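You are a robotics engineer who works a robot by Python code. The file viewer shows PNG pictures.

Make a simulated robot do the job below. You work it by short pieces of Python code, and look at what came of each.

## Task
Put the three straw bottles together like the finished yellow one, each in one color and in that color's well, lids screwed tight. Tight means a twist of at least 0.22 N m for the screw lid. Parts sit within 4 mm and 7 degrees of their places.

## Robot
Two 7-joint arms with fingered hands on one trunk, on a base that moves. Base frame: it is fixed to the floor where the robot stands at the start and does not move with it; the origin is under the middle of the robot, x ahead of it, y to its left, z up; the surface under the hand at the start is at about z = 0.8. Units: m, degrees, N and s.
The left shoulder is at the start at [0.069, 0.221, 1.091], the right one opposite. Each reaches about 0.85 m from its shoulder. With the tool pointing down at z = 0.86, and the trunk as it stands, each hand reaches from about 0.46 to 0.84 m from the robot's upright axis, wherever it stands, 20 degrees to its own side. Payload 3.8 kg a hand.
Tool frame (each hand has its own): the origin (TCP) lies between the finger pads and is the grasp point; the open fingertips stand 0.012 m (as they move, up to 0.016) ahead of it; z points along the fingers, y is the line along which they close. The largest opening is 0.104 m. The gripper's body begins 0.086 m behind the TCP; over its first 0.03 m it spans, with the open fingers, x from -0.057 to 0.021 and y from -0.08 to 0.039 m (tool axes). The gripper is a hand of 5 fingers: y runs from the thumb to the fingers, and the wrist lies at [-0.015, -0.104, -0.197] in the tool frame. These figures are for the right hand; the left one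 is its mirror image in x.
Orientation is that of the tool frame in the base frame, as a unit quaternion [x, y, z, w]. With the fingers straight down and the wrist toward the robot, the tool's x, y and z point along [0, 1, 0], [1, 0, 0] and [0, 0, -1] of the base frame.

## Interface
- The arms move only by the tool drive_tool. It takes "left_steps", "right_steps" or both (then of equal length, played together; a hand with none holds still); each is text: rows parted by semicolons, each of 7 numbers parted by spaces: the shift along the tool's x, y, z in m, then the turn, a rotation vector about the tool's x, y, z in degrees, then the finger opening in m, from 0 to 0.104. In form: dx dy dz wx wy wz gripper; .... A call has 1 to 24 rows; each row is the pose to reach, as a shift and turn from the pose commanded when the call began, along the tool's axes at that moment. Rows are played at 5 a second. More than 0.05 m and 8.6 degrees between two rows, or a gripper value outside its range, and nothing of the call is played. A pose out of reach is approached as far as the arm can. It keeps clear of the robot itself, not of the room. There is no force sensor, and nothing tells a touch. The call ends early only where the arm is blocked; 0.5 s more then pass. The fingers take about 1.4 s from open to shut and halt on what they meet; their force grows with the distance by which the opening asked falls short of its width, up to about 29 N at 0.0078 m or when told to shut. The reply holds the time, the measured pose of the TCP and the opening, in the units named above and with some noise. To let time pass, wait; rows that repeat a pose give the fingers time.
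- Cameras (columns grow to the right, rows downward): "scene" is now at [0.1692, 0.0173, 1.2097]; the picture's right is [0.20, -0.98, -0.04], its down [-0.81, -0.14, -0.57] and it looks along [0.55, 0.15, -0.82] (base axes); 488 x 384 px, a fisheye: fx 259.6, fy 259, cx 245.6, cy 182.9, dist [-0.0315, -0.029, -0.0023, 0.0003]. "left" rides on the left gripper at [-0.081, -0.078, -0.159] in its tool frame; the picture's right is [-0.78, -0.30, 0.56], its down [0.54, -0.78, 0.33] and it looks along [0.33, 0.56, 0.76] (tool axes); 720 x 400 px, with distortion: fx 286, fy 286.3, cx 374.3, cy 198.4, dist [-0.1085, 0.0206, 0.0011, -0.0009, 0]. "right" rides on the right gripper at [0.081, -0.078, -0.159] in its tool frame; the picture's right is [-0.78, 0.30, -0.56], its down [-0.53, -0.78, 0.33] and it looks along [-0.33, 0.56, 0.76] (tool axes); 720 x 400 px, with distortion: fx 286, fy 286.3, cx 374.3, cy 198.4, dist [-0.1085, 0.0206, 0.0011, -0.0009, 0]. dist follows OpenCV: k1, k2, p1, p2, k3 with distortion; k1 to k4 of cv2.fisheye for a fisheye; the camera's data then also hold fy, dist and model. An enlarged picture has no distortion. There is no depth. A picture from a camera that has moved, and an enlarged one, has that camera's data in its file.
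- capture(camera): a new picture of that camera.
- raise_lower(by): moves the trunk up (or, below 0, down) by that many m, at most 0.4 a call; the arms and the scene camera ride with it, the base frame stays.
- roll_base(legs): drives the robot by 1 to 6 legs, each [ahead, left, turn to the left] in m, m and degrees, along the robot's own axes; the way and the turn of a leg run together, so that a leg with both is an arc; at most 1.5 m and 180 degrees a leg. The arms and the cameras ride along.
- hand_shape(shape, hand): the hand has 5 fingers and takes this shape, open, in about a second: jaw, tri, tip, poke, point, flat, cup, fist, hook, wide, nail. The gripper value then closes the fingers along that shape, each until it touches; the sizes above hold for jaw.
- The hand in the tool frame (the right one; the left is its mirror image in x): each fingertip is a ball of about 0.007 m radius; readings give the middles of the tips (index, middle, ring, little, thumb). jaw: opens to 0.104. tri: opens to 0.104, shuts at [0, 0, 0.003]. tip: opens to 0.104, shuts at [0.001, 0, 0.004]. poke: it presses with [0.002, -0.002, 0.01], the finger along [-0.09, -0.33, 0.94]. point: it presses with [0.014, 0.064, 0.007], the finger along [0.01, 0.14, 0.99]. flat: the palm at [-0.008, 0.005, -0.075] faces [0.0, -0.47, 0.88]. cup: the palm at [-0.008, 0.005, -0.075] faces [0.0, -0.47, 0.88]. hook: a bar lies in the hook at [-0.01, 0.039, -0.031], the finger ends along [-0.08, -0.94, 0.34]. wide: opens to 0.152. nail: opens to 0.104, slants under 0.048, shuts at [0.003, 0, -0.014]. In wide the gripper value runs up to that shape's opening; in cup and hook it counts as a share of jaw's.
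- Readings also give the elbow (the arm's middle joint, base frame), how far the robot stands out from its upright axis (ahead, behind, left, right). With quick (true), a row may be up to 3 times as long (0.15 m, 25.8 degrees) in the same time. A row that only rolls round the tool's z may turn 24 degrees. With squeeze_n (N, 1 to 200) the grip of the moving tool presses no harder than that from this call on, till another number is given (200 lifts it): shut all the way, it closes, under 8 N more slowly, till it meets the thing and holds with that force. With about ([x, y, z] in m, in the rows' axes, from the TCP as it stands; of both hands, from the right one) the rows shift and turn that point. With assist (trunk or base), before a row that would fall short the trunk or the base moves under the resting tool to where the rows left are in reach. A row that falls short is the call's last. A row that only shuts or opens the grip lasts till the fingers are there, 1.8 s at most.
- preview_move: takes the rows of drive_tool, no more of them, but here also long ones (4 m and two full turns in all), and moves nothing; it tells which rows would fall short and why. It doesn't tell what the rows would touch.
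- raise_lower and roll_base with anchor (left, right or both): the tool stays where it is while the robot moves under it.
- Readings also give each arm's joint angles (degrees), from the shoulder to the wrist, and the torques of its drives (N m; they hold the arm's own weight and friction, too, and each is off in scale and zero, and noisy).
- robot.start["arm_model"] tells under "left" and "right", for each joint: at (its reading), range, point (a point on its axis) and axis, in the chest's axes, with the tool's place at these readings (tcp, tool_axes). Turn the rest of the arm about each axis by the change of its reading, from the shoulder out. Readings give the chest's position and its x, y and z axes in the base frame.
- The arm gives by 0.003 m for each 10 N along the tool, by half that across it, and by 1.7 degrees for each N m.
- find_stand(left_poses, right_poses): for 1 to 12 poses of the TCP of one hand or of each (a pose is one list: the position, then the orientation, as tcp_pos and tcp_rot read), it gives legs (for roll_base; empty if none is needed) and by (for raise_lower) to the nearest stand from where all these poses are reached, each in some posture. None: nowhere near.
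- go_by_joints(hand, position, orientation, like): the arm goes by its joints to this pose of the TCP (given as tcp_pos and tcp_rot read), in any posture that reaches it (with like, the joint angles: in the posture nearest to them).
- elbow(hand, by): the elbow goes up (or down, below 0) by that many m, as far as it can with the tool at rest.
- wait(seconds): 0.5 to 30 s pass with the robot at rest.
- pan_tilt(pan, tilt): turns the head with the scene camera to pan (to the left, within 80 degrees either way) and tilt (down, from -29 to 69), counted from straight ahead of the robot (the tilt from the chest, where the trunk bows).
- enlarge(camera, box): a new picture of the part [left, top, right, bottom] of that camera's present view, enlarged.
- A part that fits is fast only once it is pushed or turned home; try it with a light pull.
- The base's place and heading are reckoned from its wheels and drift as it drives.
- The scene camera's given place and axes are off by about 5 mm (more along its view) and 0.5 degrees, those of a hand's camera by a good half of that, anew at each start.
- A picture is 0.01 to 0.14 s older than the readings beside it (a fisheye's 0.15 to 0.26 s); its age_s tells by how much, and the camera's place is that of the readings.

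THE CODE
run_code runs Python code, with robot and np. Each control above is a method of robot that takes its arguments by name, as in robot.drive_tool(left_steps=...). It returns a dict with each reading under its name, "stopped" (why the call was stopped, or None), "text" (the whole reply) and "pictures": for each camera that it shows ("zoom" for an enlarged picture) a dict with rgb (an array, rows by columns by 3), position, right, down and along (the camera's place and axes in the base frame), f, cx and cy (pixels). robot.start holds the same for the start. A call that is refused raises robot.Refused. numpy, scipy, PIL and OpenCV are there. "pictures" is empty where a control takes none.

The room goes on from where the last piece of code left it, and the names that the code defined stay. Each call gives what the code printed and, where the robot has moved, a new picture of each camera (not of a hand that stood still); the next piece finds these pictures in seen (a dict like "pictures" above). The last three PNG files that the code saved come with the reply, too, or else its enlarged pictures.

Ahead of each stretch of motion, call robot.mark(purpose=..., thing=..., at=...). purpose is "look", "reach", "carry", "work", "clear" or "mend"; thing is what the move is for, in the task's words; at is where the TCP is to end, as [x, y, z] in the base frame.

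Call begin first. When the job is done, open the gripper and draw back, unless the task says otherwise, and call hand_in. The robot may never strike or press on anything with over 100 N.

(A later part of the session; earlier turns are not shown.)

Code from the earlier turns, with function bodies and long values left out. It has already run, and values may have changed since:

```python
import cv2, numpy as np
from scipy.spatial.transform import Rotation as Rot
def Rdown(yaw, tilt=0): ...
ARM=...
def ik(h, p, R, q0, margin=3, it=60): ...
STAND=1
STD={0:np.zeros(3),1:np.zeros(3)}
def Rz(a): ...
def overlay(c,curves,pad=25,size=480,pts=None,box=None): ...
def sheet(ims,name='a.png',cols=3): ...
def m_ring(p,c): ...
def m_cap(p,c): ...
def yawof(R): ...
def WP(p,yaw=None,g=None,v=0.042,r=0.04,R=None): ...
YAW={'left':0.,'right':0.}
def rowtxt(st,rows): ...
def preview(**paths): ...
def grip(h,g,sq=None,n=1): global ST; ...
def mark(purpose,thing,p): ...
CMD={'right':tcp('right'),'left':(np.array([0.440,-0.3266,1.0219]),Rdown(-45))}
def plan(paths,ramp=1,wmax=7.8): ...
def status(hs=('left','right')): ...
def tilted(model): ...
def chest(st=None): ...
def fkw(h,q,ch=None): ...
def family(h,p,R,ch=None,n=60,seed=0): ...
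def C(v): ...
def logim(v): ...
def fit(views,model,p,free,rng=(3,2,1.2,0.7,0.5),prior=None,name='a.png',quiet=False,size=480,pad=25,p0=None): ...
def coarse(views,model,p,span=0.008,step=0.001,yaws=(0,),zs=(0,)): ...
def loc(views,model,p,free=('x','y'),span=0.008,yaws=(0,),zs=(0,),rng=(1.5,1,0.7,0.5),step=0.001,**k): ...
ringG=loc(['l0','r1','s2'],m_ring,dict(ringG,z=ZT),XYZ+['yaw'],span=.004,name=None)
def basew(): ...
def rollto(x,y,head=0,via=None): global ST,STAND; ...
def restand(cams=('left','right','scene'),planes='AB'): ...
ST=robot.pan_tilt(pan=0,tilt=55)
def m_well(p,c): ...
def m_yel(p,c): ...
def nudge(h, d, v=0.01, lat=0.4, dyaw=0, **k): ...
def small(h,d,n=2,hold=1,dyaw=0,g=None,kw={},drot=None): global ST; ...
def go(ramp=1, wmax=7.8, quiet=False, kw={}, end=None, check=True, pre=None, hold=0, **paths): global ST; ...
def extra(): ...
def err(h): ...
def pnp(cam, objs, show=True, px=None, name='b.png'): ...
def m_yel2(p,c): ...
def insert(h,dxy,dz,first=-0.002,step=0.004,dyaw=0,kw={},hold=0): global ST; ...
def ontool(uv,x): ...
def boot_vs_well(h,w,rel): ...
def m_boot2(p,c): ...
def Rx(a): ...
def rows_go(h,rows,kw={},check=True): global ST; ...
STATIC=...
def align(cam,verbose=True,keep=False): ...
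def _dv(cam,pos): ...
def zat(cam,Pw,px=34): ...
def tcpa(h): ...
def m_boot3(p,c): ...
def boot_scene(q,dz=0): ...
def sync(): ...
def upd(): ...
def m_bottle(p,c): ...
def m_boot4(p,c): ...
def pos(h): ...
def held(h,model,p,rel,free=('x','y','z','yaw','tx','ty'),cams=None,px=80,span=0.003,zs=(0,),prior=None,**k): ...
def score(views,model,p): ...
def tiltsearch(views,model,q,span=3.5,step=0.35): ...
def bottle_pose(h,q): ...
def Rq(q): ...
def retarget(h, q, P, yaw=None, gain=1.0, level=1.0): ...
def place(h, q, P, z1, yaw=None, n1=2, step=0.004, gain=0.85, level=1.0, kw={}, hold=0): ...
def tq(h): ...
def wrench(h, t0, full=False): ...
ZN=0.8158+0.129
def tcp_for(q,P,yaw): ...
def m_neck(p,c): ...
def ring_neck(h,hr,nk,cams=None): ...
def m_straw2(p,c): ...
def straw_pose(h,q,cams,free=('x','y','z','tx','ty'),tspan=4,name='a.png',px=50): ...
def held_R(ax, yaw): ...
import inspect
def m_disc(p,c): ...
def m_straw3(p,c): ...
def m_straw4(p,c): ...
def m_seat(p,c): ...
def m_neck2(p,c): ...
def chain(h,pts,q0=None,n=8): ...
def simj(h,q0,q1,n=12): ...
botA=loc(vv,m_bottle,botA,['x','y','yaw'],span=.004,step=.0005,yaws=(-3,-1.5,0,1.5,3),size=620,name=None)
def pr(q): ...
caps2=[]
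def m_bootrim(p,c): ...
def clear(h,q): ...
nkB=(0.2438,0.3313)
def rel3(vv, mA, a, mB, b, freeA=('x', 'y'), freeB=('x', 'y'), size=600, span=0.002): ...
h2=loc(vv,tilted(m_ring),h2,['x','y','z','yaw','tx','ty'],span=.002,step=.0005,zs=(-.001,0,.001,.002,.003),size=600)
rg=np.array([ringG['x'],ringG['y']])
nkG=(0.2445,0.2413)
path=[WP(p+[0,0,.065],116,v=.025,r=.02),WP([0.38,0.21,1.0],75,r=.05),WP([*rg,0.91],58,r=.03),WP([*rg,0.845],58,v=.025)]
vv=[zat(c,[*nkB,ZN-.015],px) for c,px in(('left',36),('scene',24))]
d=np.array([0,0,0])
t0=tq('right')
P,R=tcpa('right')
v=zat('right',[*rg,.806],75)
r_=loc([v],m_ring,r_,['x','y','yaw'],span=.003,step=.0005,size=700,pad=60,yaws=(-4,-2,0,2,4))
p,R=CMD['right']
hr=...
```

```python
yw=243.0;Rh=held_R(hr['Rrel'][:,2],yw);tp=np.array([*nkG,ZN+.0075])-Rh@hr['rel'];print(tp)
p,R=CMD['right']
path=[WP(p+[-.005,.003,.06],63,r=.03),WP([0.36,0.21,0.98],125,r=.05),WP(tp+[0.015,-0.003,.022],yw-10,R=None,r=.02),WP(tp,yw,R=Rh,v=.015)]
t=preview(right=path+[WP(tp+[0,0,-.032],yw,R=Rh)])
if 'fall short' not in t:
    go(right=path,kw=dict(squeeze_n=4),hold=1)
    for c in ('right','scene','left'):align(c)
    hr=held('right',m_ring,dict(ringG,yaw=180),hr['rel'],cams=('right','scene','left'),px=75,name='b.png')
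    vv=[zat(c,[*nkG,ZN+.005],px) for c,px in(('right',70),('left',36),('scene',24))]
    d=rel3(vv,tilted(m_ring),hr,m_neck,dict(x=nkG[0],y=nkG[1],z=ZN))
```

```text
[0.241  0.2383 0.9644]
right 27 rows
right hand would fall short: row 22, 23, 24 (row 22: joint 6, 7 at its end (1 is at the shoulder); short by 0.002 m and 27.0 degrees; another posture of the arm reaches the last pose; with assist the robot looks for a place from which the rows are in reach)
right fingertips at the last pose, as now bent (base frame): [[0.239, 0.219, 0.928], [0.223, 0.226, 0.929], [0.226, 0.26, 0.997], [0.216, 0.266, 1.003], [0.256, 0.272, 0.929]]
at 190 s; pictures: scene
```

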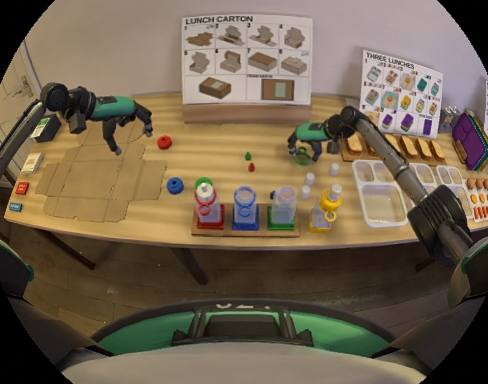

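```python
def prev(h,path):
    o=plan({h:path});st,rows=o[h]
    idx=np.unique(np.linspace(0,len(rows)-1,min(24,len(rows))).round().astype(int))
    return len(rows),robot.preview_move(**{h+'_steps':rowtxt(st,[rows[i] for i in idx])})['text'].split('\n')[0]
for lev in (1,0):
  for yw in (243,240):
    for mid,ym,z2 in (([.36,.2,1.0],147,.026),([.36,.2,1.02],140,.05),([.33,.22,1.0],170,.03)):
        Rh=held_R(hr['Rrel'][:,2],yw) if lev else Rdown(yw);tp=np.array([*nkG,ZN+.0075])-Rh@hr['rel']
        path=[WP(p+[-.003,.003,.06],66,r=.03),WP(mid,ym,r=.04),WP(tp+[0,0,z2],yw,R=Rh,r=.01),WP(tp,yw,R=Rh,v=.015)]
        print(lev,yw,mid,ym,z2,prev('right',path+[WP(tp+[0,0,-.032],yw,R=Rh)]))
Rh=held_R(hr['Rrel'][:,2],243);tp=np.array([*nkG,ZN+.0075])-Rh@hr['rel']
for q_ in family('right',tp,Rh,n=60):print(np.round(q_),np.round(fkw('right',q_)[2][3],3))
```

```text
1 243 [0.36, 0.2, 1.0] 147 0.026 (27, 'right hand would fall short: row 21, 22, 23, 24 (row 21: joint 3, 7 at its end (1 is at the shoulder); short by 0.002 m and 6.0 degrees; another posture of the arm reaches the last pose; with assist the robot looks for a place from which the rows are in reach)')
1 243 [0.36, 0.2, 1.02] 140 0.05 (29, 'right hand would fall short: row 22, 23, 24 (row 22: joint 3, 7 at its end (1 is at the shoulder); short by 0.033 m and 1.0 degrees; another posture of the arm reaches the last pose; with assist the robot looks for a place from which the rows are in reach)')
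1 243 [0.33, 0.22, 1.0] 170 0.03 (28, 'right hand would fall short: row 22, 23, 24 (row 22: joint 6, 7 at its end (1 is at the shoulder); short by 0.002 m and 23.0 degrees; another posture of the arm reaches the last pose; with assist the robot looks for a place from which the rows are in reach)')
1 240 [0.36, 0.2, 1.0] 147 0.026 (27, 'right hand would fall short: row 22, 23, 24 (row 22: joint 6, 7 at its end (1 is at the shoulder); short by 0.002 m and 26.0 degrees; another posture of the arm reaches the last pose; with assist the robot looks for a place from which the rows are in reach)')
1 240 [0.36, 0.2, 1.02] 140 0.05 (28, 'right hand would fall short: row 21, 22, 23, 24 (row 21: joint 3, 7 at its end (1 is at the shoulder); short by 0.001 m and 5.0 degrees; another posture of the arm reaches the last pose; with assist the robot looks for a place from which the rows are in reach)')
1 240 [0.33, 0.22, 1.0] 170 0.03 (27, 'right hand would fall short: row 22, 23, 24 (row 22: joint 6, 7 at its end (1 is at the shoulder); short by 0.002 m and 26.0 degrees; another posture of the arm reaches the last pose; with assist the robot looks for a place from which the rows are in reach)')
0 243 [0.36, 0.2, 1.0] 147 0.026 (27, 'right hand would fall short: row 21, 22, 23, 24 (row 21: joint 6, 7 at its end (1 is at the shoulder); short by 0.003 m and 29.0 degrees; another posture of the arm reaches the last pose; with assist the robot looks for a place from which the rows are in reach)')
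0 243 [0.36, 0.2, 1.02] 140 0.05 (29, 'right hand would fall short: row 21, 22, 23, 24 (row 21: joint 6, 7 at its end (1 is at the shoulder); short by 0.003 m and 28.0 degrees; another posture of the arm reaches the last pose; with assist the robot looks for a place from which the rows are in reach)')
0 243 [0.33, 0.22, 1.0] 170 0.03 (28, 'right hand would fall short: row 22, 23, 24 (row 22: joint 6, 7 at its end (1 is at the shoulder); short by 0.003 m and 26.0 degrees; another posture of the arm reaches the last pose; with assist the robot looks for a place from which the rows are in reach)')
0 240 [0.36, 0.2, 1.0] 147 0.026 (27, 'right hand would fall short: row 22, 23, 24 (row 22: joint 6, 7 at its end (1 is at the shoulder); short by 0.002 m and 29.0 degrees; another posture of the arm reaches the last pose; with assist the robot looks for a place from which the rows are in reach)')
0 240 [0.36, 0.2, 1.02] 140 0.05 (28, 'right hand would fall short: row 21, 22, 23, 24 (row 21: joint 3, 7 at its end (1 is at the shoulder); short by 0.003 m and 10.0 degrees; another posture of the arm reaches the last pose; with assist the robot looks for a place from which the rows are in reach)')
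0 240 [0.33, 0.22, 1.0] 170 0.03 (27, 'right hand would fall short: row 22, 23, 24 (row 22: joint 6, 7 at its end (1 is at the shoulder); short by 0.002 m and 30.0 degrees; another posture of the arm reaches the last pose; with assist the robot looks for a place from which the rows are in reach)')
[ 113.   -1. -143.   88.  -52.   81.   -2.] [0.159 0.133 1.389]
[  98.   13. -122.   88.  -73.   96.    7.] [0.171 0.072 1.323]
[  81.   19. -101.   88.  -90.  112.    9.] [0.162 0.042 1.249]
at 190 s; pictures: scene
```

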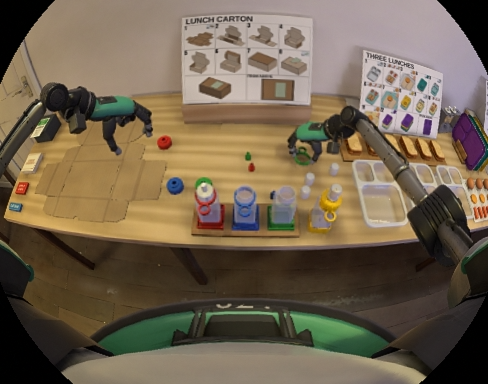

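```python
for yw in (236,232,228,222):
    for mid,ym,z2 in (([.36,.2,1.0],147,.02),([.36,.2,.975],125,.012),([.34,.27,.99],150,.02)):
        Rh=held_R(hr['Rrel'][:,2],yw);tp=np.array([*nkG,ZN+.0075])-Rh@hr['rel']
        path=[WP(p+[-.003,.003,.06],66,r=.03),WP(mid,ym,r=.04),WP(tp+[0,0,z2],yw,R=Rh,r=.01),WP(tp,yw,R=Rh,v=.015)]
        R2=held_R(hr['Rrel'][:,2],243)
        print(yw,mid,ym,z2,prev('right',path)[1][:110],'|',prev('right',path+[WP(tp+[0,0,-.03],yw,R=Rh,r=0),WP(tp+[0,0,-.031],243,R=R2)])[1][:110])
```

```text
236 [0.36, 0.2, 1.0] 147 0.02 every row is in reach | right hand would fall short: row 23, 24 (row 23: joint 6, 7 at its end (1 is at the shoulder); short by 0.002 
236 [0.36, 0.2, 0.975] 125 0.012 every row is in reach | right hand would fall short: row 23, 24 (row 23: joint 6, 7 at its end (1 is at the shoulder); short by 0.002 
236 [0.34, 0.27, 0.99] 150 0.02 every row is in reach | right hand would fall short: row 23, 24 (row 23: joint 6, 7 at its end (1 is at the shoulder); short by 0.002 
232 [0.36, 0.2, 1.0] 147 0.02 every row is in reach | right hand would fall short: row 23, 24 (row 23: joint 6, 7 at its end (1 is at the shoulder); short by 0.001 
232 [0.36, 0.2, 0.975] 125 0.012 every row is in reach | right hand would fall short: row 23, 24 (row 23: joint 6, 7 at its end (1 is at the shoulder); short by 0.001 
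232 [0.34, 0.27, 0.99] 150 0.02 every row is in reach | right hand would fall short: row 23, 24 (row 23: joint 6, 7 at its end (1 is at the shoulder); short by 0.001 
228 [0.36, 0.2, 1.0] 147 0.02 every row is in reach | right hand would fall short: row 23, 24 (row 23: joint 6, 7 at its end (1 is at the shoulder); short by 0.003 
228 [0.36, 0.2, 0.975] 125 0.012 every row is in reach | right hand would fall short: row 23, 24 (row 23: joint 6, 7 at its end (1 is at the shoulder); short by 0.002 
228 [0.34, 0.27, 0.99] 150 0.02 every row is in reach | right hand would fall short: row 23, 24 (row 23: joint 6, 7 at its end (1 is at the shoulder); short by 0.003 
222 [0.36, 0.2, 1.0] 147 0.02 every row is in reach | right hand would fall short: row 23, 24 (row 23: joint 6, 7 at its end (1 is at the shoulder); short by 0.003 
222 [0.36, 0.2, 0.975] 125 0.012 every row is in reach | right hand would fall short: row 23, 24 (row 23: joint 6, 7 at its end (1 is at the shoulder); short by 0.003 
222 [0.34, 0.27, 0.99] 150 0.02 every row is in reach | right hand would fall short: row 23, 24 (row 23: joint 6, 7 at its end (1 is at the shoulder); short by 0.003
at 190 s; pictures: scene
```

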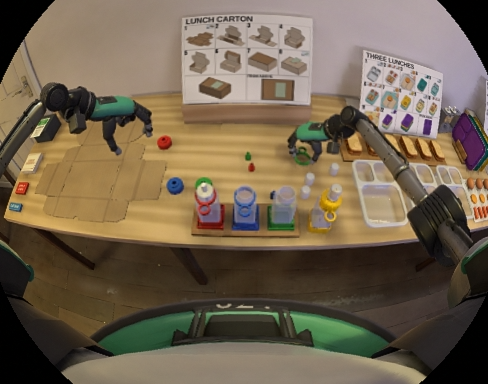

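```python
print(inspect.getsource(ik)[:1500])
cp,cR=chest()
from scipy.optimize import minimize
def margin(h,P,R,ch,q0):
    # best smallest distance to the joint limits along the self-motion
    L=ARM[h]['lim']
    def con(q):
        p_,R_,_=fkw(h,q[:7],ch);return np.r_[(p_-P)*500,np.degrees(Rot.from_matrix(R_@R.T).as_rotvec())]
    r=minimize(lambda x:-x[7],np.r_[q0,0],method='SLSQP',constraints=[dict(type='eq',fun=con),dict(type='ineq',fun=lambda x:np.r_[x[:7]-L[:,0]-x[7],L[:,1]-x[:7]-x[7]])])
    return round(r.x[7],1),np.round(r.x[:7])
Rh=held_R(hr['Rrel'][:,2],243);tp=np.array([*nkG,ZN+.0075])-Rh@hr['rel']
for d in ([0,0,0],[-.05,0,0],[.05,0,0],[0,.05,0],[0,-.05,0],[0,0,.05],[0,0,-.05],[0,-.1,0]):
    print(d,margin('right',tp,Rh,(cp+d,cR),np.array([82,17,-107,85,90,-106,-168.])))
for yw in (238,239,240):
    Rh=held_R(hr['Rrel'][:,2],yw);tp=np.array([*nkG,ZN+.0075])-Rh@hr['rel']
    path=[WP(p+[-.003,.003,.06],66,r=.03),WP([.36,.2,1.0],147,r=.04),WP(tp+[0,0,.02],yw,R=Rh,r=.01),WP(tp,yw,R=Rh,v=.015)]
    print(yw,prev('right',path+[WP(tp+[0,0,-.03],yw,R=Rh,r=0)])[1][:110])
print(robot.start['text'][:1500] if 'text' in robot.start else '')
```

```text
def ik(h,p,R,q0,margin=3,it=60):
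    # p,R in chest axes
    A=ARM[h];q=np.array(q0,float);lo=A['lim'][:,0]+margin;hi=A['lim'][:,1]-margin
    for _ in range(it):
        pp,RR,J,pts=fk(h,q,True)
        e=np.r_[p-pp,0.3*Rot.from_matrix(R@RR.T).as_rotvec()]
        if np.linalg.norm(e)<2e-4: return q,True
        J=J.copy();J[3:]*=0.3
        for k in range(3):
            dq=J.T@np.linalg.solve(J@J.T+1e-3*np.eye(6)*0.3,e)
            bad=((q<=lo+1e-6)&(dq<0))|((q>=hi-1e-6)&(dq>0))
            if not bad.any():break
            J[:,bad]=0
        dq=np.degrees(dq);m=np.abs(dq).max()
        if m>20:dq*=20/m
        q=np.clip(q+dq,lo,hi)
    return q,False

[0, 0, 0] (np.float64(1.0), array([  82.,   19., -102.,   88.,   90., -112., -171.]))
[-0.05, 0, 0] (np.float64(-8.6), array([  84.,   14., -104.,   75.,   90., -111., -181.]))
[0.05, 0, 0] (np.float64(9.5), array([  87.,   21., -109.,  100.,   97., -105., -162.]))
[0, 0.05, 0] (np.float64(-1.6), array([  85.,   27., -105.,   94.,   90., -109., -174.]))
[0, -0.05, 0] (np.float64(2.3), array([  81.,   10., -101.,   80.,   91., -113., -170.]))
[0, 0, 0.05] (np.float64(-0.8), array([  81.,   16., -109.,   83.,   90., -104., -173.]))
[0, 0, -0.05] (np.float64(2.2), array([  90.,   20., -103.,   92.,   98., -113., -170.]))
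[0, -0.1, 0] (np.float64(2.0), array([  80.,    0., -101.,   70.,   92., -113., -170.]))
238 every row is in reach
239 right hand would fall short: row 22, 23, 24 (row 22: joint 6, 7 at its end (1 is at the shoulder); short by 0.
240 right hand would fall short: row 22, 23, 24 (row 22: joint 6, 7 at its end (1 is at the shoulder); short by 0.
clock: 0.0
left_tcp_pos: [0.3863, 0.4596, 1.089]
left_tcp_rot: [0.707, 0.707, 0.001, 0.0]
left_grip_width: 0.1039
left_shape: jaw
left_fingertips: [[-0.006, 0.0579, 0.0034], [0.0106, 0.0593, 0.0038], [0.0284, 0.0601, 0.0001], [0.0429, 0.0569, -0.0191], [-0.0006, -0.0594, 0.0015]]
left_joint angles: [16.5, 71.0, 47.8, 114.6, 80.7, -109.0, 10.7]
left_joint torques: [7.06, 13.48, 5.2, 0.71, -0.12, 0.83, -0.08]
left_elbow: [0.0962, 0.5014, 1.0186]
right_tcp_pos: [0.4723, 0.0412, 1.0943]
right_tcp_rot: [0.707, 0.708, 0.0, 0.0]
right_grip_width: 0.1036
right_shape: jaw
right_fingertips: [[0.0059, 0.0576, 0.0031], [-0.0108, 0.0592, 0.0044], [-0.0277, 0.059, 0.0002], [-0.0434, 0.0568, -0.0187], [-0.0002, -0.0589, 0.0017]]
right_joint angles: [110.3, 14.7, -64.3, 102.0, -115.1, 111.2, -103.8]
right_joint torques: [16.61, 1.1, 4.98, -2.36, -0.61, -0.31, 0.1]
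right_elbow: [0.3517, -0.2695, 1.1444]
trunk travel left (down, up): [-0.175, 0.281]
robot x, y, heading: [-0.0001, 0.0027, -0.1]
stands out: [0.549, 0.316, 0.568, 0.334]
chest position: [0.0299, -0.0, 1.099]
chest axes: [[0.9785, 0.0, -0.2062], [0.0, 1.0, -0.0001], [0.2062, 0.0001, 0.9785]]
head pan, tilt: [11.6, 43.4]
at 190 s; pictures: scene
```

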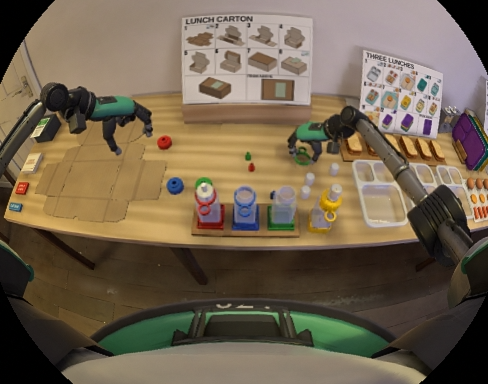

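```python
ST=robot.roll_base(legs=[[0.05,0.0,0.0]],anchor='right');extra()
STD[STAND+1]=STD[STAND].copy();STAND+=1;print(ST['clock'],ST['stopped'],ST['robot x, y, heading'])
vs=restand();status()
for c in ('right','scene'):align(c)
hr=held('right',m_ring,dict(ringG,yaw=-5.2,tx=1,ty=2.8),hr['rel'],cams=('right','scene'),px=75)
```

```text
191.5 None [-0.0918, 0.3306, 1.5]
l19 [67, 0]
r20 [27, 0]
s21 [84, 74]
left t mm [-1.2  -0.43 -2.2 ] r deg [-0.243  0.271 -0.127]
right t mm [ 0.25 -0.71  1.14] r deg [ 0.302 -0.024  0.099]
scene t mm [ 2.76 -0.6   4.69] r deg [0.201 0.095 0.234]
stands {1: [0.87, 7.61, -0.09], 2: [-1.21, -5.26, -0.25], 3: [-1.8, -5.12, -0.13], 4: [0.16, -6.7, -0.16]} tips [-0.2 -0.4  0.  -0.1  0.1 -0.   0.1 -0.1 -0.  -0.1  0.1 -0. ]
l19 67 med mrad 0.08 [-0.2  -0.45 -0.46] [ 0.033 -0.019  0.018]
r20 27 med mrad 0.09 [ 0.16 -0.53 -0.44] [ 0.022  0.018 -0.013]
s21 158 med mrad 0.09 [0.08 0.26 0.77] [-0.057 -0.026  0.012]
obj outliers [('bootB', 's12', np.float64(0.6)), ('straw1', 's12', np.float64(0.5))]
base (array([-0.0907,  0.3242]), np.float64(1.3387667561680836))
left p [0.3604 0.5826 1.039 ] yaw -44.85 tilt [-0.16 -0.16] err mm [-1.   0.2  0.1] deg [0. 0. 0.] w 0.0632 
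   q [36.5, 68.9, -38.8, 111.1, 82.8, -58.5, -15.3] elb [0.007 0.817 1.218] tq [13.93, 7.69, 7.04, 2.09, 0.08, 0.84, -0.01]
right p [0.4409 0.1652 0.8343] yaw 57.95 tilt [-0.05 -0.08] err mm [0.2 0.2 0.1] deg [0. 0. 0.] w 0.0396 
   q [33.7, 32.6, -41.5, 70.4, 71.0, -53.6, -46.7] elb [ 0.091 -0.03   1.103] tq [16.49, 3.42, 3.89, 3.82, 0.58, 0.44, 0.14]
align right mm [ 0.2  -1.31 -1.39] deg [ 0.009 -0.117  0.163] nA 27 {'spG': 0.3, 'spR': 0.3, 'spB': 0.2}
align scene mm [ 0.35 -0.74  1.49] deg [-0.079 -0.056 -0.001] nA 84 {'spG': 0.3, 'spR': 0.2, 'spB': 0.2, 'lidG': 0.4, 'lidB': 0.2, 'lidR': 0.4, 'yel2': 0.2}
{'x': 0.4363, 'y': 0.164, 'z': 0.824, 'yaw': -4.7893, 'tx': 0.81, 'ty': 1.7742} n 372 med mm 0.15
rel [ 0.0019 -0.0037  0.0117] axis in tool [-0.0321  0.0045 -0.9995] dyaw -62.66
at 191 s; pictures: scene, left, a.png
```

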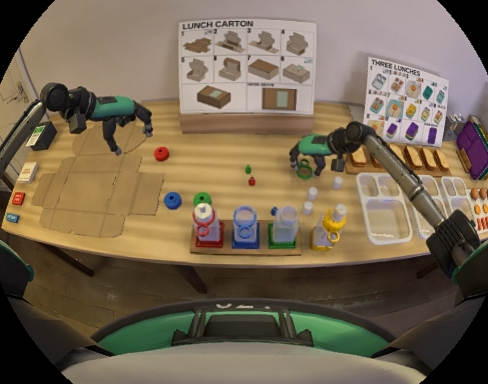

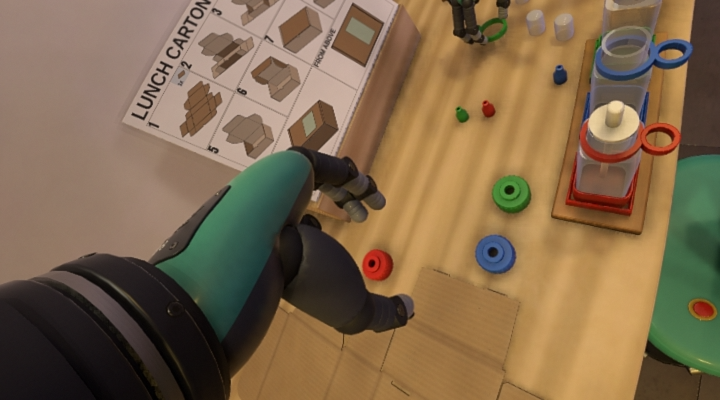

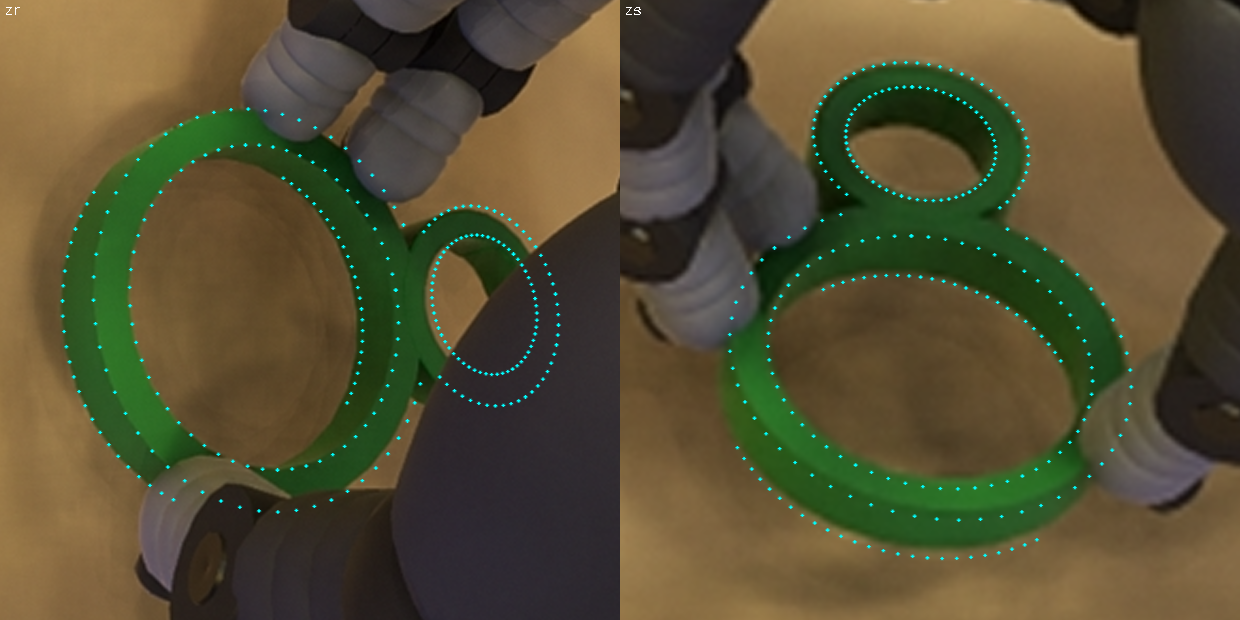

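```python
def held2(h,model,q,cams,px=75,tspan=6,free=('x','y','z','yaw','tx','ty'),name='a.png',zoff=None,span=.002):
    o=np.array([q['x'],q['y'],q['z']]);vv=[zat(c,o+[0,0,q.get('H',0)*.6 if zoff is None else zoff],px if c==h else (24 if c=='scene' else 40)) for c in cams];M=tilted(model)
    for k in range(2):
        q=tiltsearch(vv,M,q,tspan/(1+k),tspan/8/(1+k));q=coarse(vv,M,q,span=span,step=.0005,zs=(-.001,0,.001))
    q=fit(vv,M,q,[f for f in free if f in q],rng=(1.5,1,.7,.5),size=620,name=name,prior=dict(z=.002))
    P,R=tcpa(h);q['rel']=R.T@(np.array([q['x'],q['y'],q['z']])-P);q['Rrel']=R.T@Rq(q)@Rz(np.radians(q.get('yaw',0)))
    print('rel',q['rel'],'axis in tool',q['Rrel'][:,2],'dyaw %.2f'%(q.get('yaw',0)-yawof(R)));return q
hr=held2('right',m_ring,dict(hr,tx=2,ty=5),('right','scene'));print(ST['right_fingertips'],ST['right_grip_width'])
```

```text
{'x': 0.4358, 'y': 0.164, 'z': 0.8249, 'yaw': -4.4988, 'tx': 1.5928, 'ty': 2.2087} n 372 med mm 0.15
rel [ 0.0024 -0.0039  0.0108] axis in tool [-0.0458 -0.0031 -0.9989] dyaw -62.37
[[0.0089, 0.0242, 0.004], [-0.0082, 0.0253, 0.0041], [-0.0248, -0.0049, -0.0636], [-0.037, -0.0064, -0.0694], [0.0002, -0.03, 0.003]] 0.0396
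at 191 s; pictures: a.png
```

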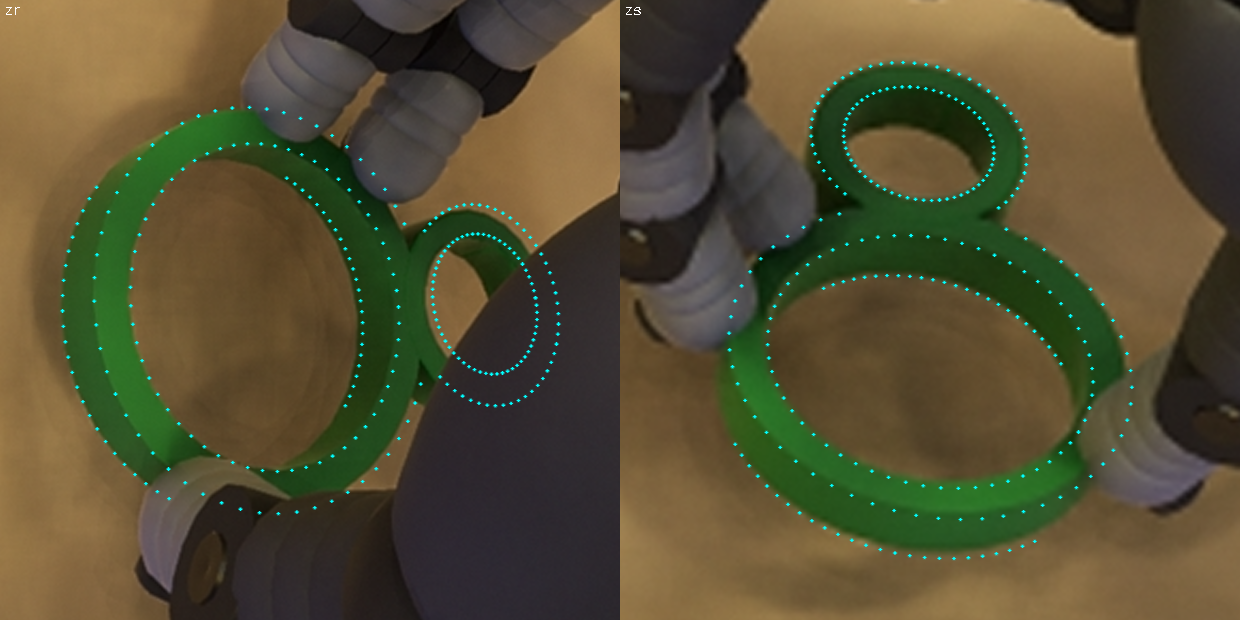

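```python
def multi(vv,M,q,tilts,free,span=.003,name='a.png',size=620,prior=None):
    best=None
    for tx,ty in tilts:
        a=coarse(vv,M,dict(q,tx=tx,ty=ty),span=span,step=.0005)
        a=fit(vv,M,a,list(free),rng=(1,.7,.5),name=None,quiet=True,size=size,prior=prior)
        s=score(vv,M,a)
        if best is None or s>best[0]:best=(s,a)
    if name:sheet(list(best[1]['_ims']),name)
    return best[1]
o=np.array([hr['x'],hr['y'],hr['z']+.004]);ims=[]
for c,px in(('right',75),('scene',24)):
    v=zat(c,o,px)
    a=multi([v],tilted(m_ring),dict(hr,z=0.8238),[(1,3),(2,5),(3,7),(4,9)],['x','y','yaw','tx','ty'],name=None);pr({k:a[k] for k in('x','y','yaw','tx','ty')});ims+=a['_ims']
sheet(ims)
```

```text
{'x': 0.4358, 'y': 0.1642, 'yaw': -5.2263, 'tx': 1.3331, 'ty': 3.5377}
{'x': 0.4371, 'y': 0.1641, 'yaw': -5.345, 'tx': 1.255, 'ty': 3.2711}
at 191 s; pictures: a.png
```

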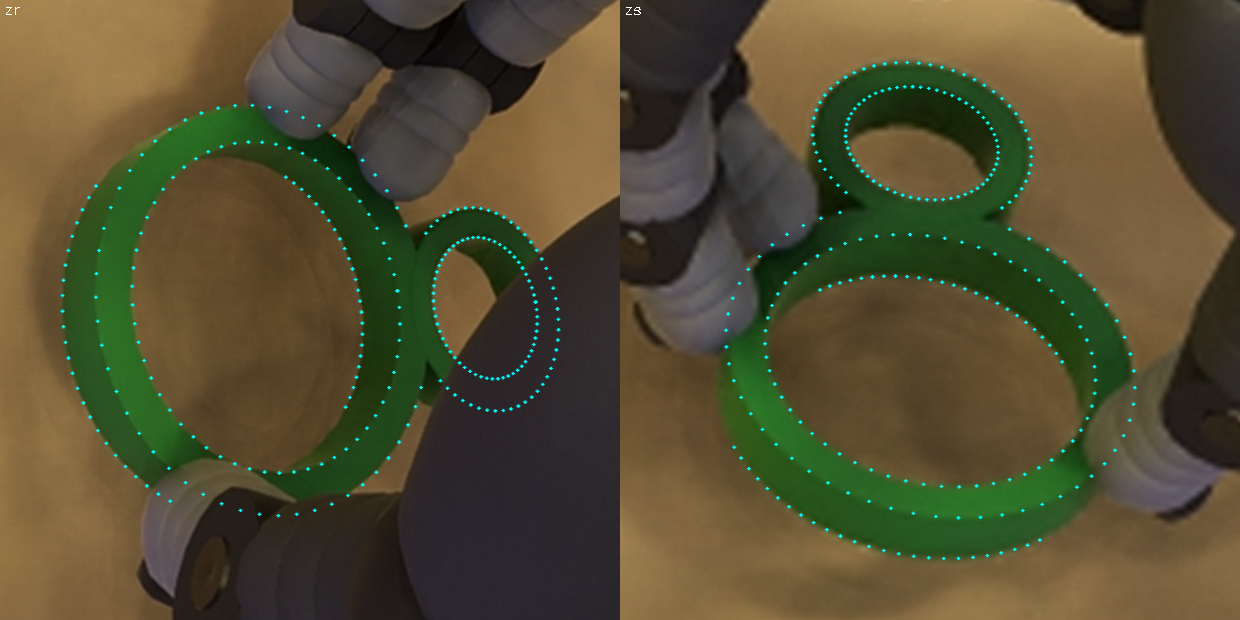

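```python
hr=dict(hr,x=0.4360,y=0.1642,z=0.8238,yaw=-5.25,tx=1.3,ty=3.4)
P,R=tcpa('right');hr['rel']=R.T@(np.array([hr['x'],hr['y'],hr['z']])-P);hr['Rrel']=R.T@Rq(hr)@Rz(np.radians(hr['yaw']));print(hr['rel'],yawof(R))
p,R=CMD['right'];yw=180.5-(hr['yaw']-yawof(R));print(yw)
Rh=held_R(hr['Rrel'][:,2],yw);tp=np.array([*nkG,ZN+.0075])-Rh@hr['rel'];print(tp)
path=[WP(p+[-.003,.003,.06],66,r=.03),WP([.36,.2,0.99],140,r=.04),WP(tp+[0,0,.022],yw,R=Rh,r=.012),WP(tp,yw,R=Rh,v=.015)]
t=prev('right',path+[WP(tp+[0,0,-.032],yw,R=Rh)]);print(t)
if 'fall short' not in t[1]:
    go(right=path,kw=dict(squeeze_n=4),hold=1)
    for c in ('right','scene','left'):align(c)
    P,R=tcpa('right');o=P+R@hr['rel'];h2=dict(hr,x=o[0],y=o[1],z=o[2],yaw=180.5,tx=0,ty=0);ims=[]
    for c,px in(('right',75),('scene',24)):
        a=multi([zat(c,o,px)],tilted(m_ring),h2,[(0,0),(-1,-2),(1,2)],['x','y','yaw','tx','ty'],name=None);pr({k:a[k] for k in('x','y','yaw','tx','ty')});ims+=a['_ims']
    sheet(ims,'b.png')
```

```text
[ 0.0022 -0.0036  0.0119] 57.87157150526828
243.70164397616782
[0.2416 0.2388 0.9643]
(27, 'right hand would fall short: row 22, 23, 24 (row 22: joint 6, 7 at its end (1 is at the shoulder); short by 0.002 m and 34.0 degrees; another posture of the arm reaches the last pose; with assist the robot looks for a place from which the rows are in reach)')
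at 191 s; pictures: scene
```

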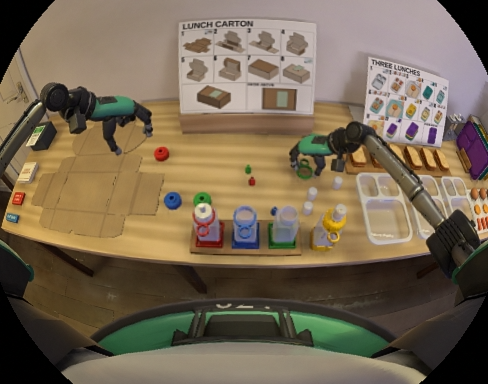

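```python
for yw in (243.5,242,241,240,238):
    res=[]
    for mid,ym,z2 in (([.36,.2,1.0],147,.02),([.36,.2,.975],125,.012),([.34,.27,.99],150,.02),([.36,.2,1.05],150,.08),([.38,.24,1.0],170,.03)):
        Rh=held_R(hr['Rrel'][:,2],yw);tp=np.array([*nkG,ZN+.0075])-Rh@hr['rel']
        path=[WP(p+[-.003,.003,.06],66,r=.03),WP(mid,ym,r=.04),WP(tp+[0,0,z2],yw,R=Rh,r=.01),WP(tp,yw,R=Rh,v=.015)]
        res.append(prev('right',path+[WP(tp+[0,0,-.03],yw,R=Rh,r=0)])[1][28:105].replace('(1 is at the shoulder)',''))
    print(yw,res)
print(margin('right',tp,held_R(hr['Rrel'][:,2],243.5),chest(),np.array([82,17,-107,85,90,-106,-168.])))
```

```text
243.5 [' row 22, 23, 24 (row 22: joint 6, 7 at its end ; short ', ' row 22, 23, 24 (row 22: joint 6, 7 at its end ; short ', ' row 22, 23, 24 (row 22: joint 6, 7 at its end ; short ', ' row 19, 20, 21, 22, 23, 24 (row 19: joint 3, 7 at its end (1 is at the shoul', ' row 22, 23, 24 (row 22: joint 6, 7 at its end ; short ']
242 [' row 22, 23, 24 (row 22: joint 6, 7 at its end ; short ', ' row 22, 23, 24 (row 22: joint 6, 7 at its end ; short ', ' row 22, 23, 24 (row 22: joint 6, 7 at its end ; short ', ' row 20, 21, 22, 23, 24 (row 20: joint 4 at its end ; s', ' row 21, 22, 23, 24 (row 21: joint 6, 7 at its end ; sh']
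241 [' row 22, 23, 24 (row 22: joint 6, 7 at its end ; short ', ' row 22, 23, 24 (row 22: joint 6, 7 at its end ; short ', ' row 22, 23, 24 (row 22: joint 6, 7 at its end ; short ', ' row 20, 21, 22, 23, 24 (row 20: joint 4 at its end ; s', ' row 22, 23, 24 (row 22: joint 6, 7 at its end ; short ']
240 [' row 22, 23, 24 (row 22: joint 6, 7 at its end ; short ', ' row 23, 24 (row 23: joint 6, 7 at its end ; short by 0', ' row 22, 23, 24 (row 22: joint 6, 7 at its end ; short ', ' row 20, 21, 22, 23, 24 (row 20: joint 4 at its end ; s', ' row 22, 23, 24 (row 22: joint 6, 7 at its end ; short ']
238 [' row 23, 24 (row 23: joint 6, 7 at its end ; short by 0', ' row 23, 24 (row 23: joint 6, 7 at its end ; short by 0', ' row 23, 24 (row 23: joint 6, 7 at its end ; short by 0', ' row 20, 21, 22, 23, 24 (row 20: joint 4 at its end ; s', ' row 22, 23, 24 (row 22: joint 6, 7 at its end ; short ']
(np.float64(8.8), array([  86.,   21., -108.,   99.,   96., -106., -163.]))
at 191 s; pictures: scene
```

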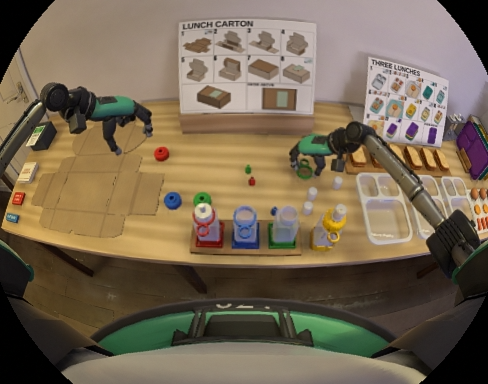

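```python
for yw in (235,232,228,222):
    Rh=held_R(hr['Rrel'][:,2],yw);tp=np.array([*nkG,ZN+.0075])-Rh@hr['rel']
    path=[WP(p+[-.003,.003,.06],66,r=.03),WP([.36,.2,0.985],135,r=.04),WP(tp+[0,0,.02],yw,R=Rh,r=.012),WP(tp,yw,R=Rh,v=.015)]
    t=prev('right',path+[WP(tp+[0,0,-.032],yw,R=Rh)]);print(yw,t)
    if 'fall short' not in t[1]:break
if 'fall short' not in t[1]:
    go(right=path,kw=dict(squeeze_n=4),hold=1)
    for c in ('right','scene','left'):align(c)
    P,R=tcpa('right');o=P+R@hr['rel'];h2=dict(hr,x=o[0],y=o[1],z=o[2],yaw=yw-63.2,tx=0,ty=0);ims=[]
    for c,px in(('right',75),('scene',24)):
        a=multi([zat(c,o,px)],tilted(m_ring),h2,[(0,0),(-1,-2),(1,2)],['x','y','yaw','tx','ty'],name=None);pr({k:a[k] for k in('x','y','yaw','tx','ty')});ims+=a['_ims']
    sheet(ims,'b.png')
```

```text
235 (26, 'every row is in reach')
  NOTE ['right turn: [190.0, -80.0]']
  NOTE ['right turn: [160.0, -20.0]']
t 197.4 26 rows
right p [0.244  0.2411 0.9632] yaw 235.10 tilt [1.51 3.27] err mm [ 2.8  1.8 -1.2] deg [0.09 0.01 0.09] w 0.039 
   q [87.5, 21.0, -110.0, 97.1, 101.3, -103.1, -158.4] elb [0.217 0.036 1.28 ] tq [16.42, -0.13, 4.84, -0.92, 0.48, -0.68, 0.17]
align right mm [ 1.97 -1.65  2.24] deg [0.083 0.121 0.046] nA 0 {'spB': 0.2, 'yel2': 0.1}
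align scene mm [ 0.4  -0.19  0.92] deg [-0.043 -0.055 -0.005] nA 75 {'spG': 0.3, 'spR': 0.2, 'spB': 0.2, 'lidG': 0.3, 'lidB': 0.3, 'lidR': 0.4, 'yel2': 0.2}
align left mm [-0.7  -0.87  0.02] deg [-0.08   0.183 -0.145] nA 67 {'spG': 0.4, 'spR': 0.3, 'spB': 0.3, 'lidG': 0.1, 'lidB': 0.2, 'lidR': 0.6}
{'x': 0.2444, 'y': 0.2414, 'yaw': 172.3844, 'tx': 0.2705, 'ty': 1.1121}
{'x': 0.2447, 'y': 0.2408, 'yaw': 171.9755, 'tx': 0.8308, 'ty': 2.9742}
at 197 s; pictures: scene, right, b.png
```

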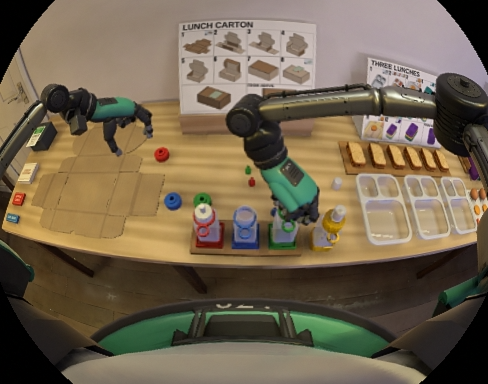

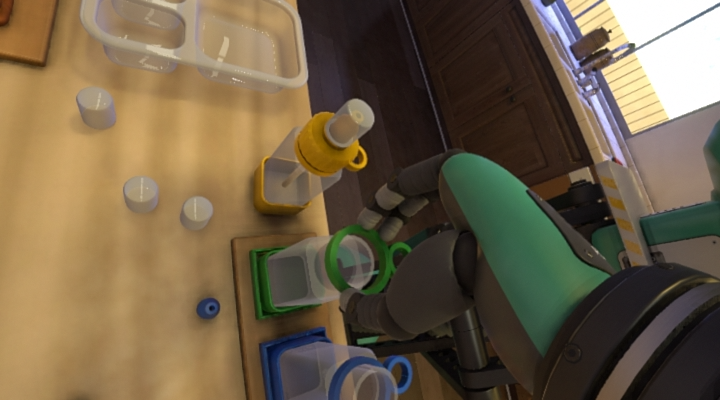

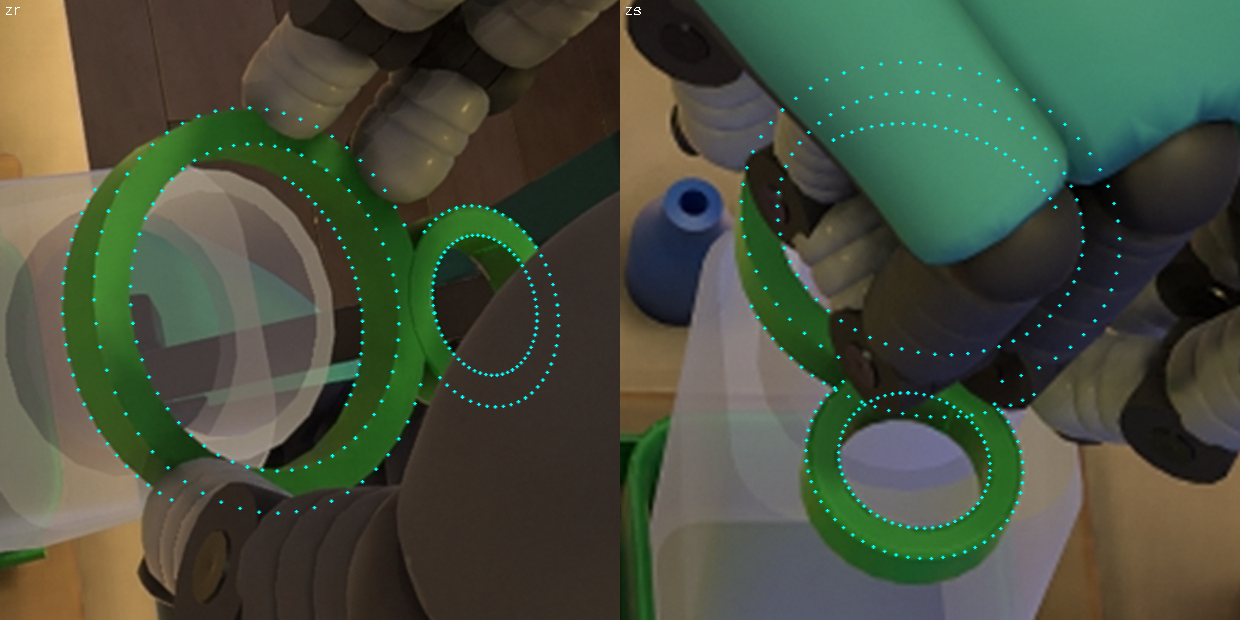

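```python
print(P,o)
h2=dict(h2,x=0.2444,y=0.2414,yaw=172.3,tx=0.2,ty=0.5)
vv=[zat(c,[*nkG,ZN+.005],px) for c,px in(('right',70),('left',34))]
d=rel3(vv,tilted(m_ring),h2,m_neck,dict(x=nkG[0],y=nkG[1],z=ZN),span=.003,size=800)
```

```text
[0.2408 0.2391 0.9635] [0.244  0.2411 0.9515]
zr A 0.2444 0.2413 B 0.2425 0.2405 A-B [1.9 0.8] slope [-0.73 -0.07]
zl A 0.2414 0.2384 B 0.2431 0.2386 A-B [-1.7 -0.2] slope [-0.03 -1.4 ]
A-B mm [-0.1 -0. ] dz 6.2 res [-1.7 -0.9  1.7  0.9]
at 197 s; pictures: a.png
```

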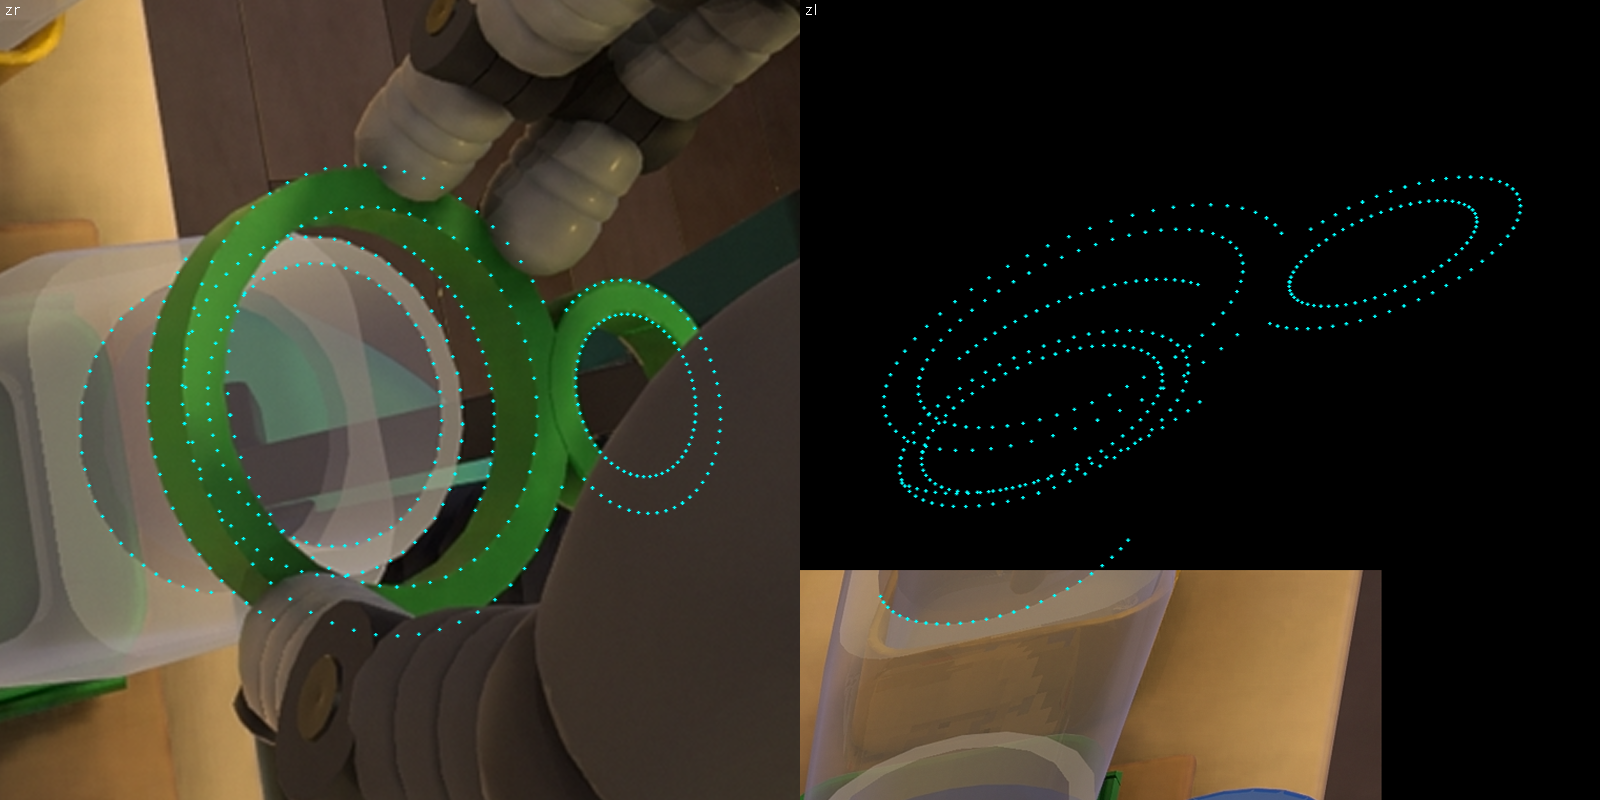

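```python
cap0,cap1,cap2=[{k:v for k,v in c_.items() if k!='_ims'} for c_ in caps2]
STATIC.update(cap0=m_cap,cap1=m_cap,cap2=m_cap)
align('right');align('scene')
P,R=tcpa('right');o=P+R@hr['rel'];print(P,o)
h2=dict(h2,x=o[0],y=o[1],z=o[2])
v=zat('right',[*nkG,ZN+.005],70)
a=multi([v],tilted(m_ring),h2,[(0,0),(0,1)],['x','y','z','yaw','tx','ty'],name=None,prior=dict(z=.001));pr({k:a[k] for k in('x','y','z','yaw','tx','ty')})
n_=loc([v],m_neck,dict(x=nkG[0],y=nkG[1],z=ZN),['x','y'],span=.003,step=.0005,name=None)
v2=zat('right',[*nkG,.88],70)
b_=loc([v2],tilted(m_bottle),dict(botA,x=0.2450,y=0.2409,z=0.8158,yaw=.7,z0=.032,tx=0,ty=0),['x','y','z','yaw'],span=.002,step=.0005,name=None,size=700)
vs_=zat('scene',[*nkG,.89],24)
b2=loc([vs_],tilted(m_bottle),dict(botA,x=0.2450,y=0.2409,z=0.8158,yaw=.7,z0=.032,tx=0,ty=0),['x','y','yaw'],span=.002,step=.0005,name=None,size=700)
sheet([overlay(C(v),m_neck(n_,C(v))+tilted(m_ring)(a,C(v)),size=700)]+b_['_ims']+b2['_ims'])
```

```text
align right mm [ 2.23 -1.63  1.73] deg [0.095 0.089 0.109] nA 0 {'spB': 0.4, 'yel2': 0.2, 'cap0': 0.2, 'cap1': 0.0, 'cap2': 0.0}
align scene mm [ 0.16 -0.37  0.8 ] deg [-0.057 -0.031 -0.014] nA 75 {'spG': 0.2, 'spR': 0.2, 'spB': 0.2, 'lidG': 0.3, 'lidB': 0.2, 'lidR': 0.5, 'yel2': 0.3, 'cap0': 0.6, 'cap1': 5.7, 'cap2': 4.2}
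[0.241  0.2392 0.964 ] [0.2442 0.2412 0.9519]
{'x': 0.2444, 'y': 0.2415, 'z': 0.9516, 'yaw': 172.3588, 'tx': 0.2543, 'ty': 1.2458}
{'x': 0.2424, 'y': 0.2406} n 127 med mm 0.08
{'x': 0.243, 'y': 0.2406, 'z': 0.8167, 'yaw': 1.0466} n 216 med mm 0.05
{'x': 0.2432, 'y': 0.2401, 'yaw': 1.6864} n 157 med mm 0.06
at 197 s; pictures: none, as the robot has not moved
```

```python
a['ty']=0.8
p1,R1=retarget('right',a,[a['x']-.0017,a['y']-.0008,ZN+.003],yaw=180.8,gain=.9)
p0,R0=CMD['right'];rv=Rot.from_matrix(R1@R0.T).as_rotvec()
rows=[(p0+(p1-p0)*t,Rot.from_rotvec(rv*t).as_matrix()@R0,0) for t in (.34,.67,1,1)]
print(robot.preview_move(right_steps=rowtxt(CMD['right'],rows+[(p1+[0,0,-z],R1,0) for z in (.01,.02,.028)]))['text'])
rows_go('right',rows);YAW['right']=243.5
align('right');P,R=tcpa('right');o=P+R@hr['rel'];print(P,o)
h2=dict(a,x=o[0],y=o[1],z=o[2],yaw=180.8,tx=0,ty=0)
v=zat('right',[*nkG,ZN+.005],70)
a=multi([v],tilted(m_ring),h2,[(0,0),(0,1)],['x','y','z','yaw','tx','ty'],name=None,prior=dict(z=.001));pr({k:a[k] for k in('x','y','z','yaw','tx','ty')})
n_=loc([v],m_neck,dict(x=.2427,y=.2406,z=ZN),['x','y'],span=.002,step=.0005,name=None)
v2=zat('right',[*nkG,.88],70)
b_=loc([v2],tilted(m_bottle),b_,['x','y','z','yaw'],span=.002,step=.0005,name=None,size=700)
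sheet([overlay(C(v),m_neck(n_,C(v))+tilted(m_ring)(a,C(v)),size=700)]+b_['_ims'])
```

```text
every row is in reach
right fingertips at the last pose, as now bent (base frame): [[0.238, 0.22, 0.929], [0.222, 0.227, 0.929], [0.223, 0.26, 0.997], [0.213, 0.267, 1.004], [0.254, 0.274, 0.93]]
  NOTE ['right turn: [170.0, -10.0]']
t 199.2 read [0.2416 0.238  0.962 ]
right p [0.2413 0.2384 0.9613] yaw 243.15 tilt [0.61 2.89] err mm [1.4 0.2 0.7] deg [-0.2   0.29 -0.29] w 0.0382 
   q [89.9, 20.0, -112.3, 100.2, 98.9, -103.0, -162.5] elb [0.217 0.042 1.285] tq [16.15, 0.12, 4.66, -1.17, 0.29, -0.76, 0.11]
align right mm [ 1.93 -0.8   1.05] deg [0.075 0.059 0.089] nA 0 {'spB': 0.4, 'yel2': 0.3, 'cap0': 0.2, 'cap1': 0.0, 'cap2': 0.1}
[0.2391 0.2372 0.962 ] [0.2421 0.2395 0.95  ]
{'x': 0.2426, 'y': 0.2399, 'z': 0.9496, 'yaw': 179.974, 'tx': -2.0282, 'ty': 0.3694}
{'x': 0.2425, 'y': 0.2404} n 117 med mm 0.07
{'x': 0.243, 'y': 0.2405, 'z': 0.8167, 'yaw': 1.1223} n 202 med mm 0.07
at 199 s; pictures: scene, right, a.png
```

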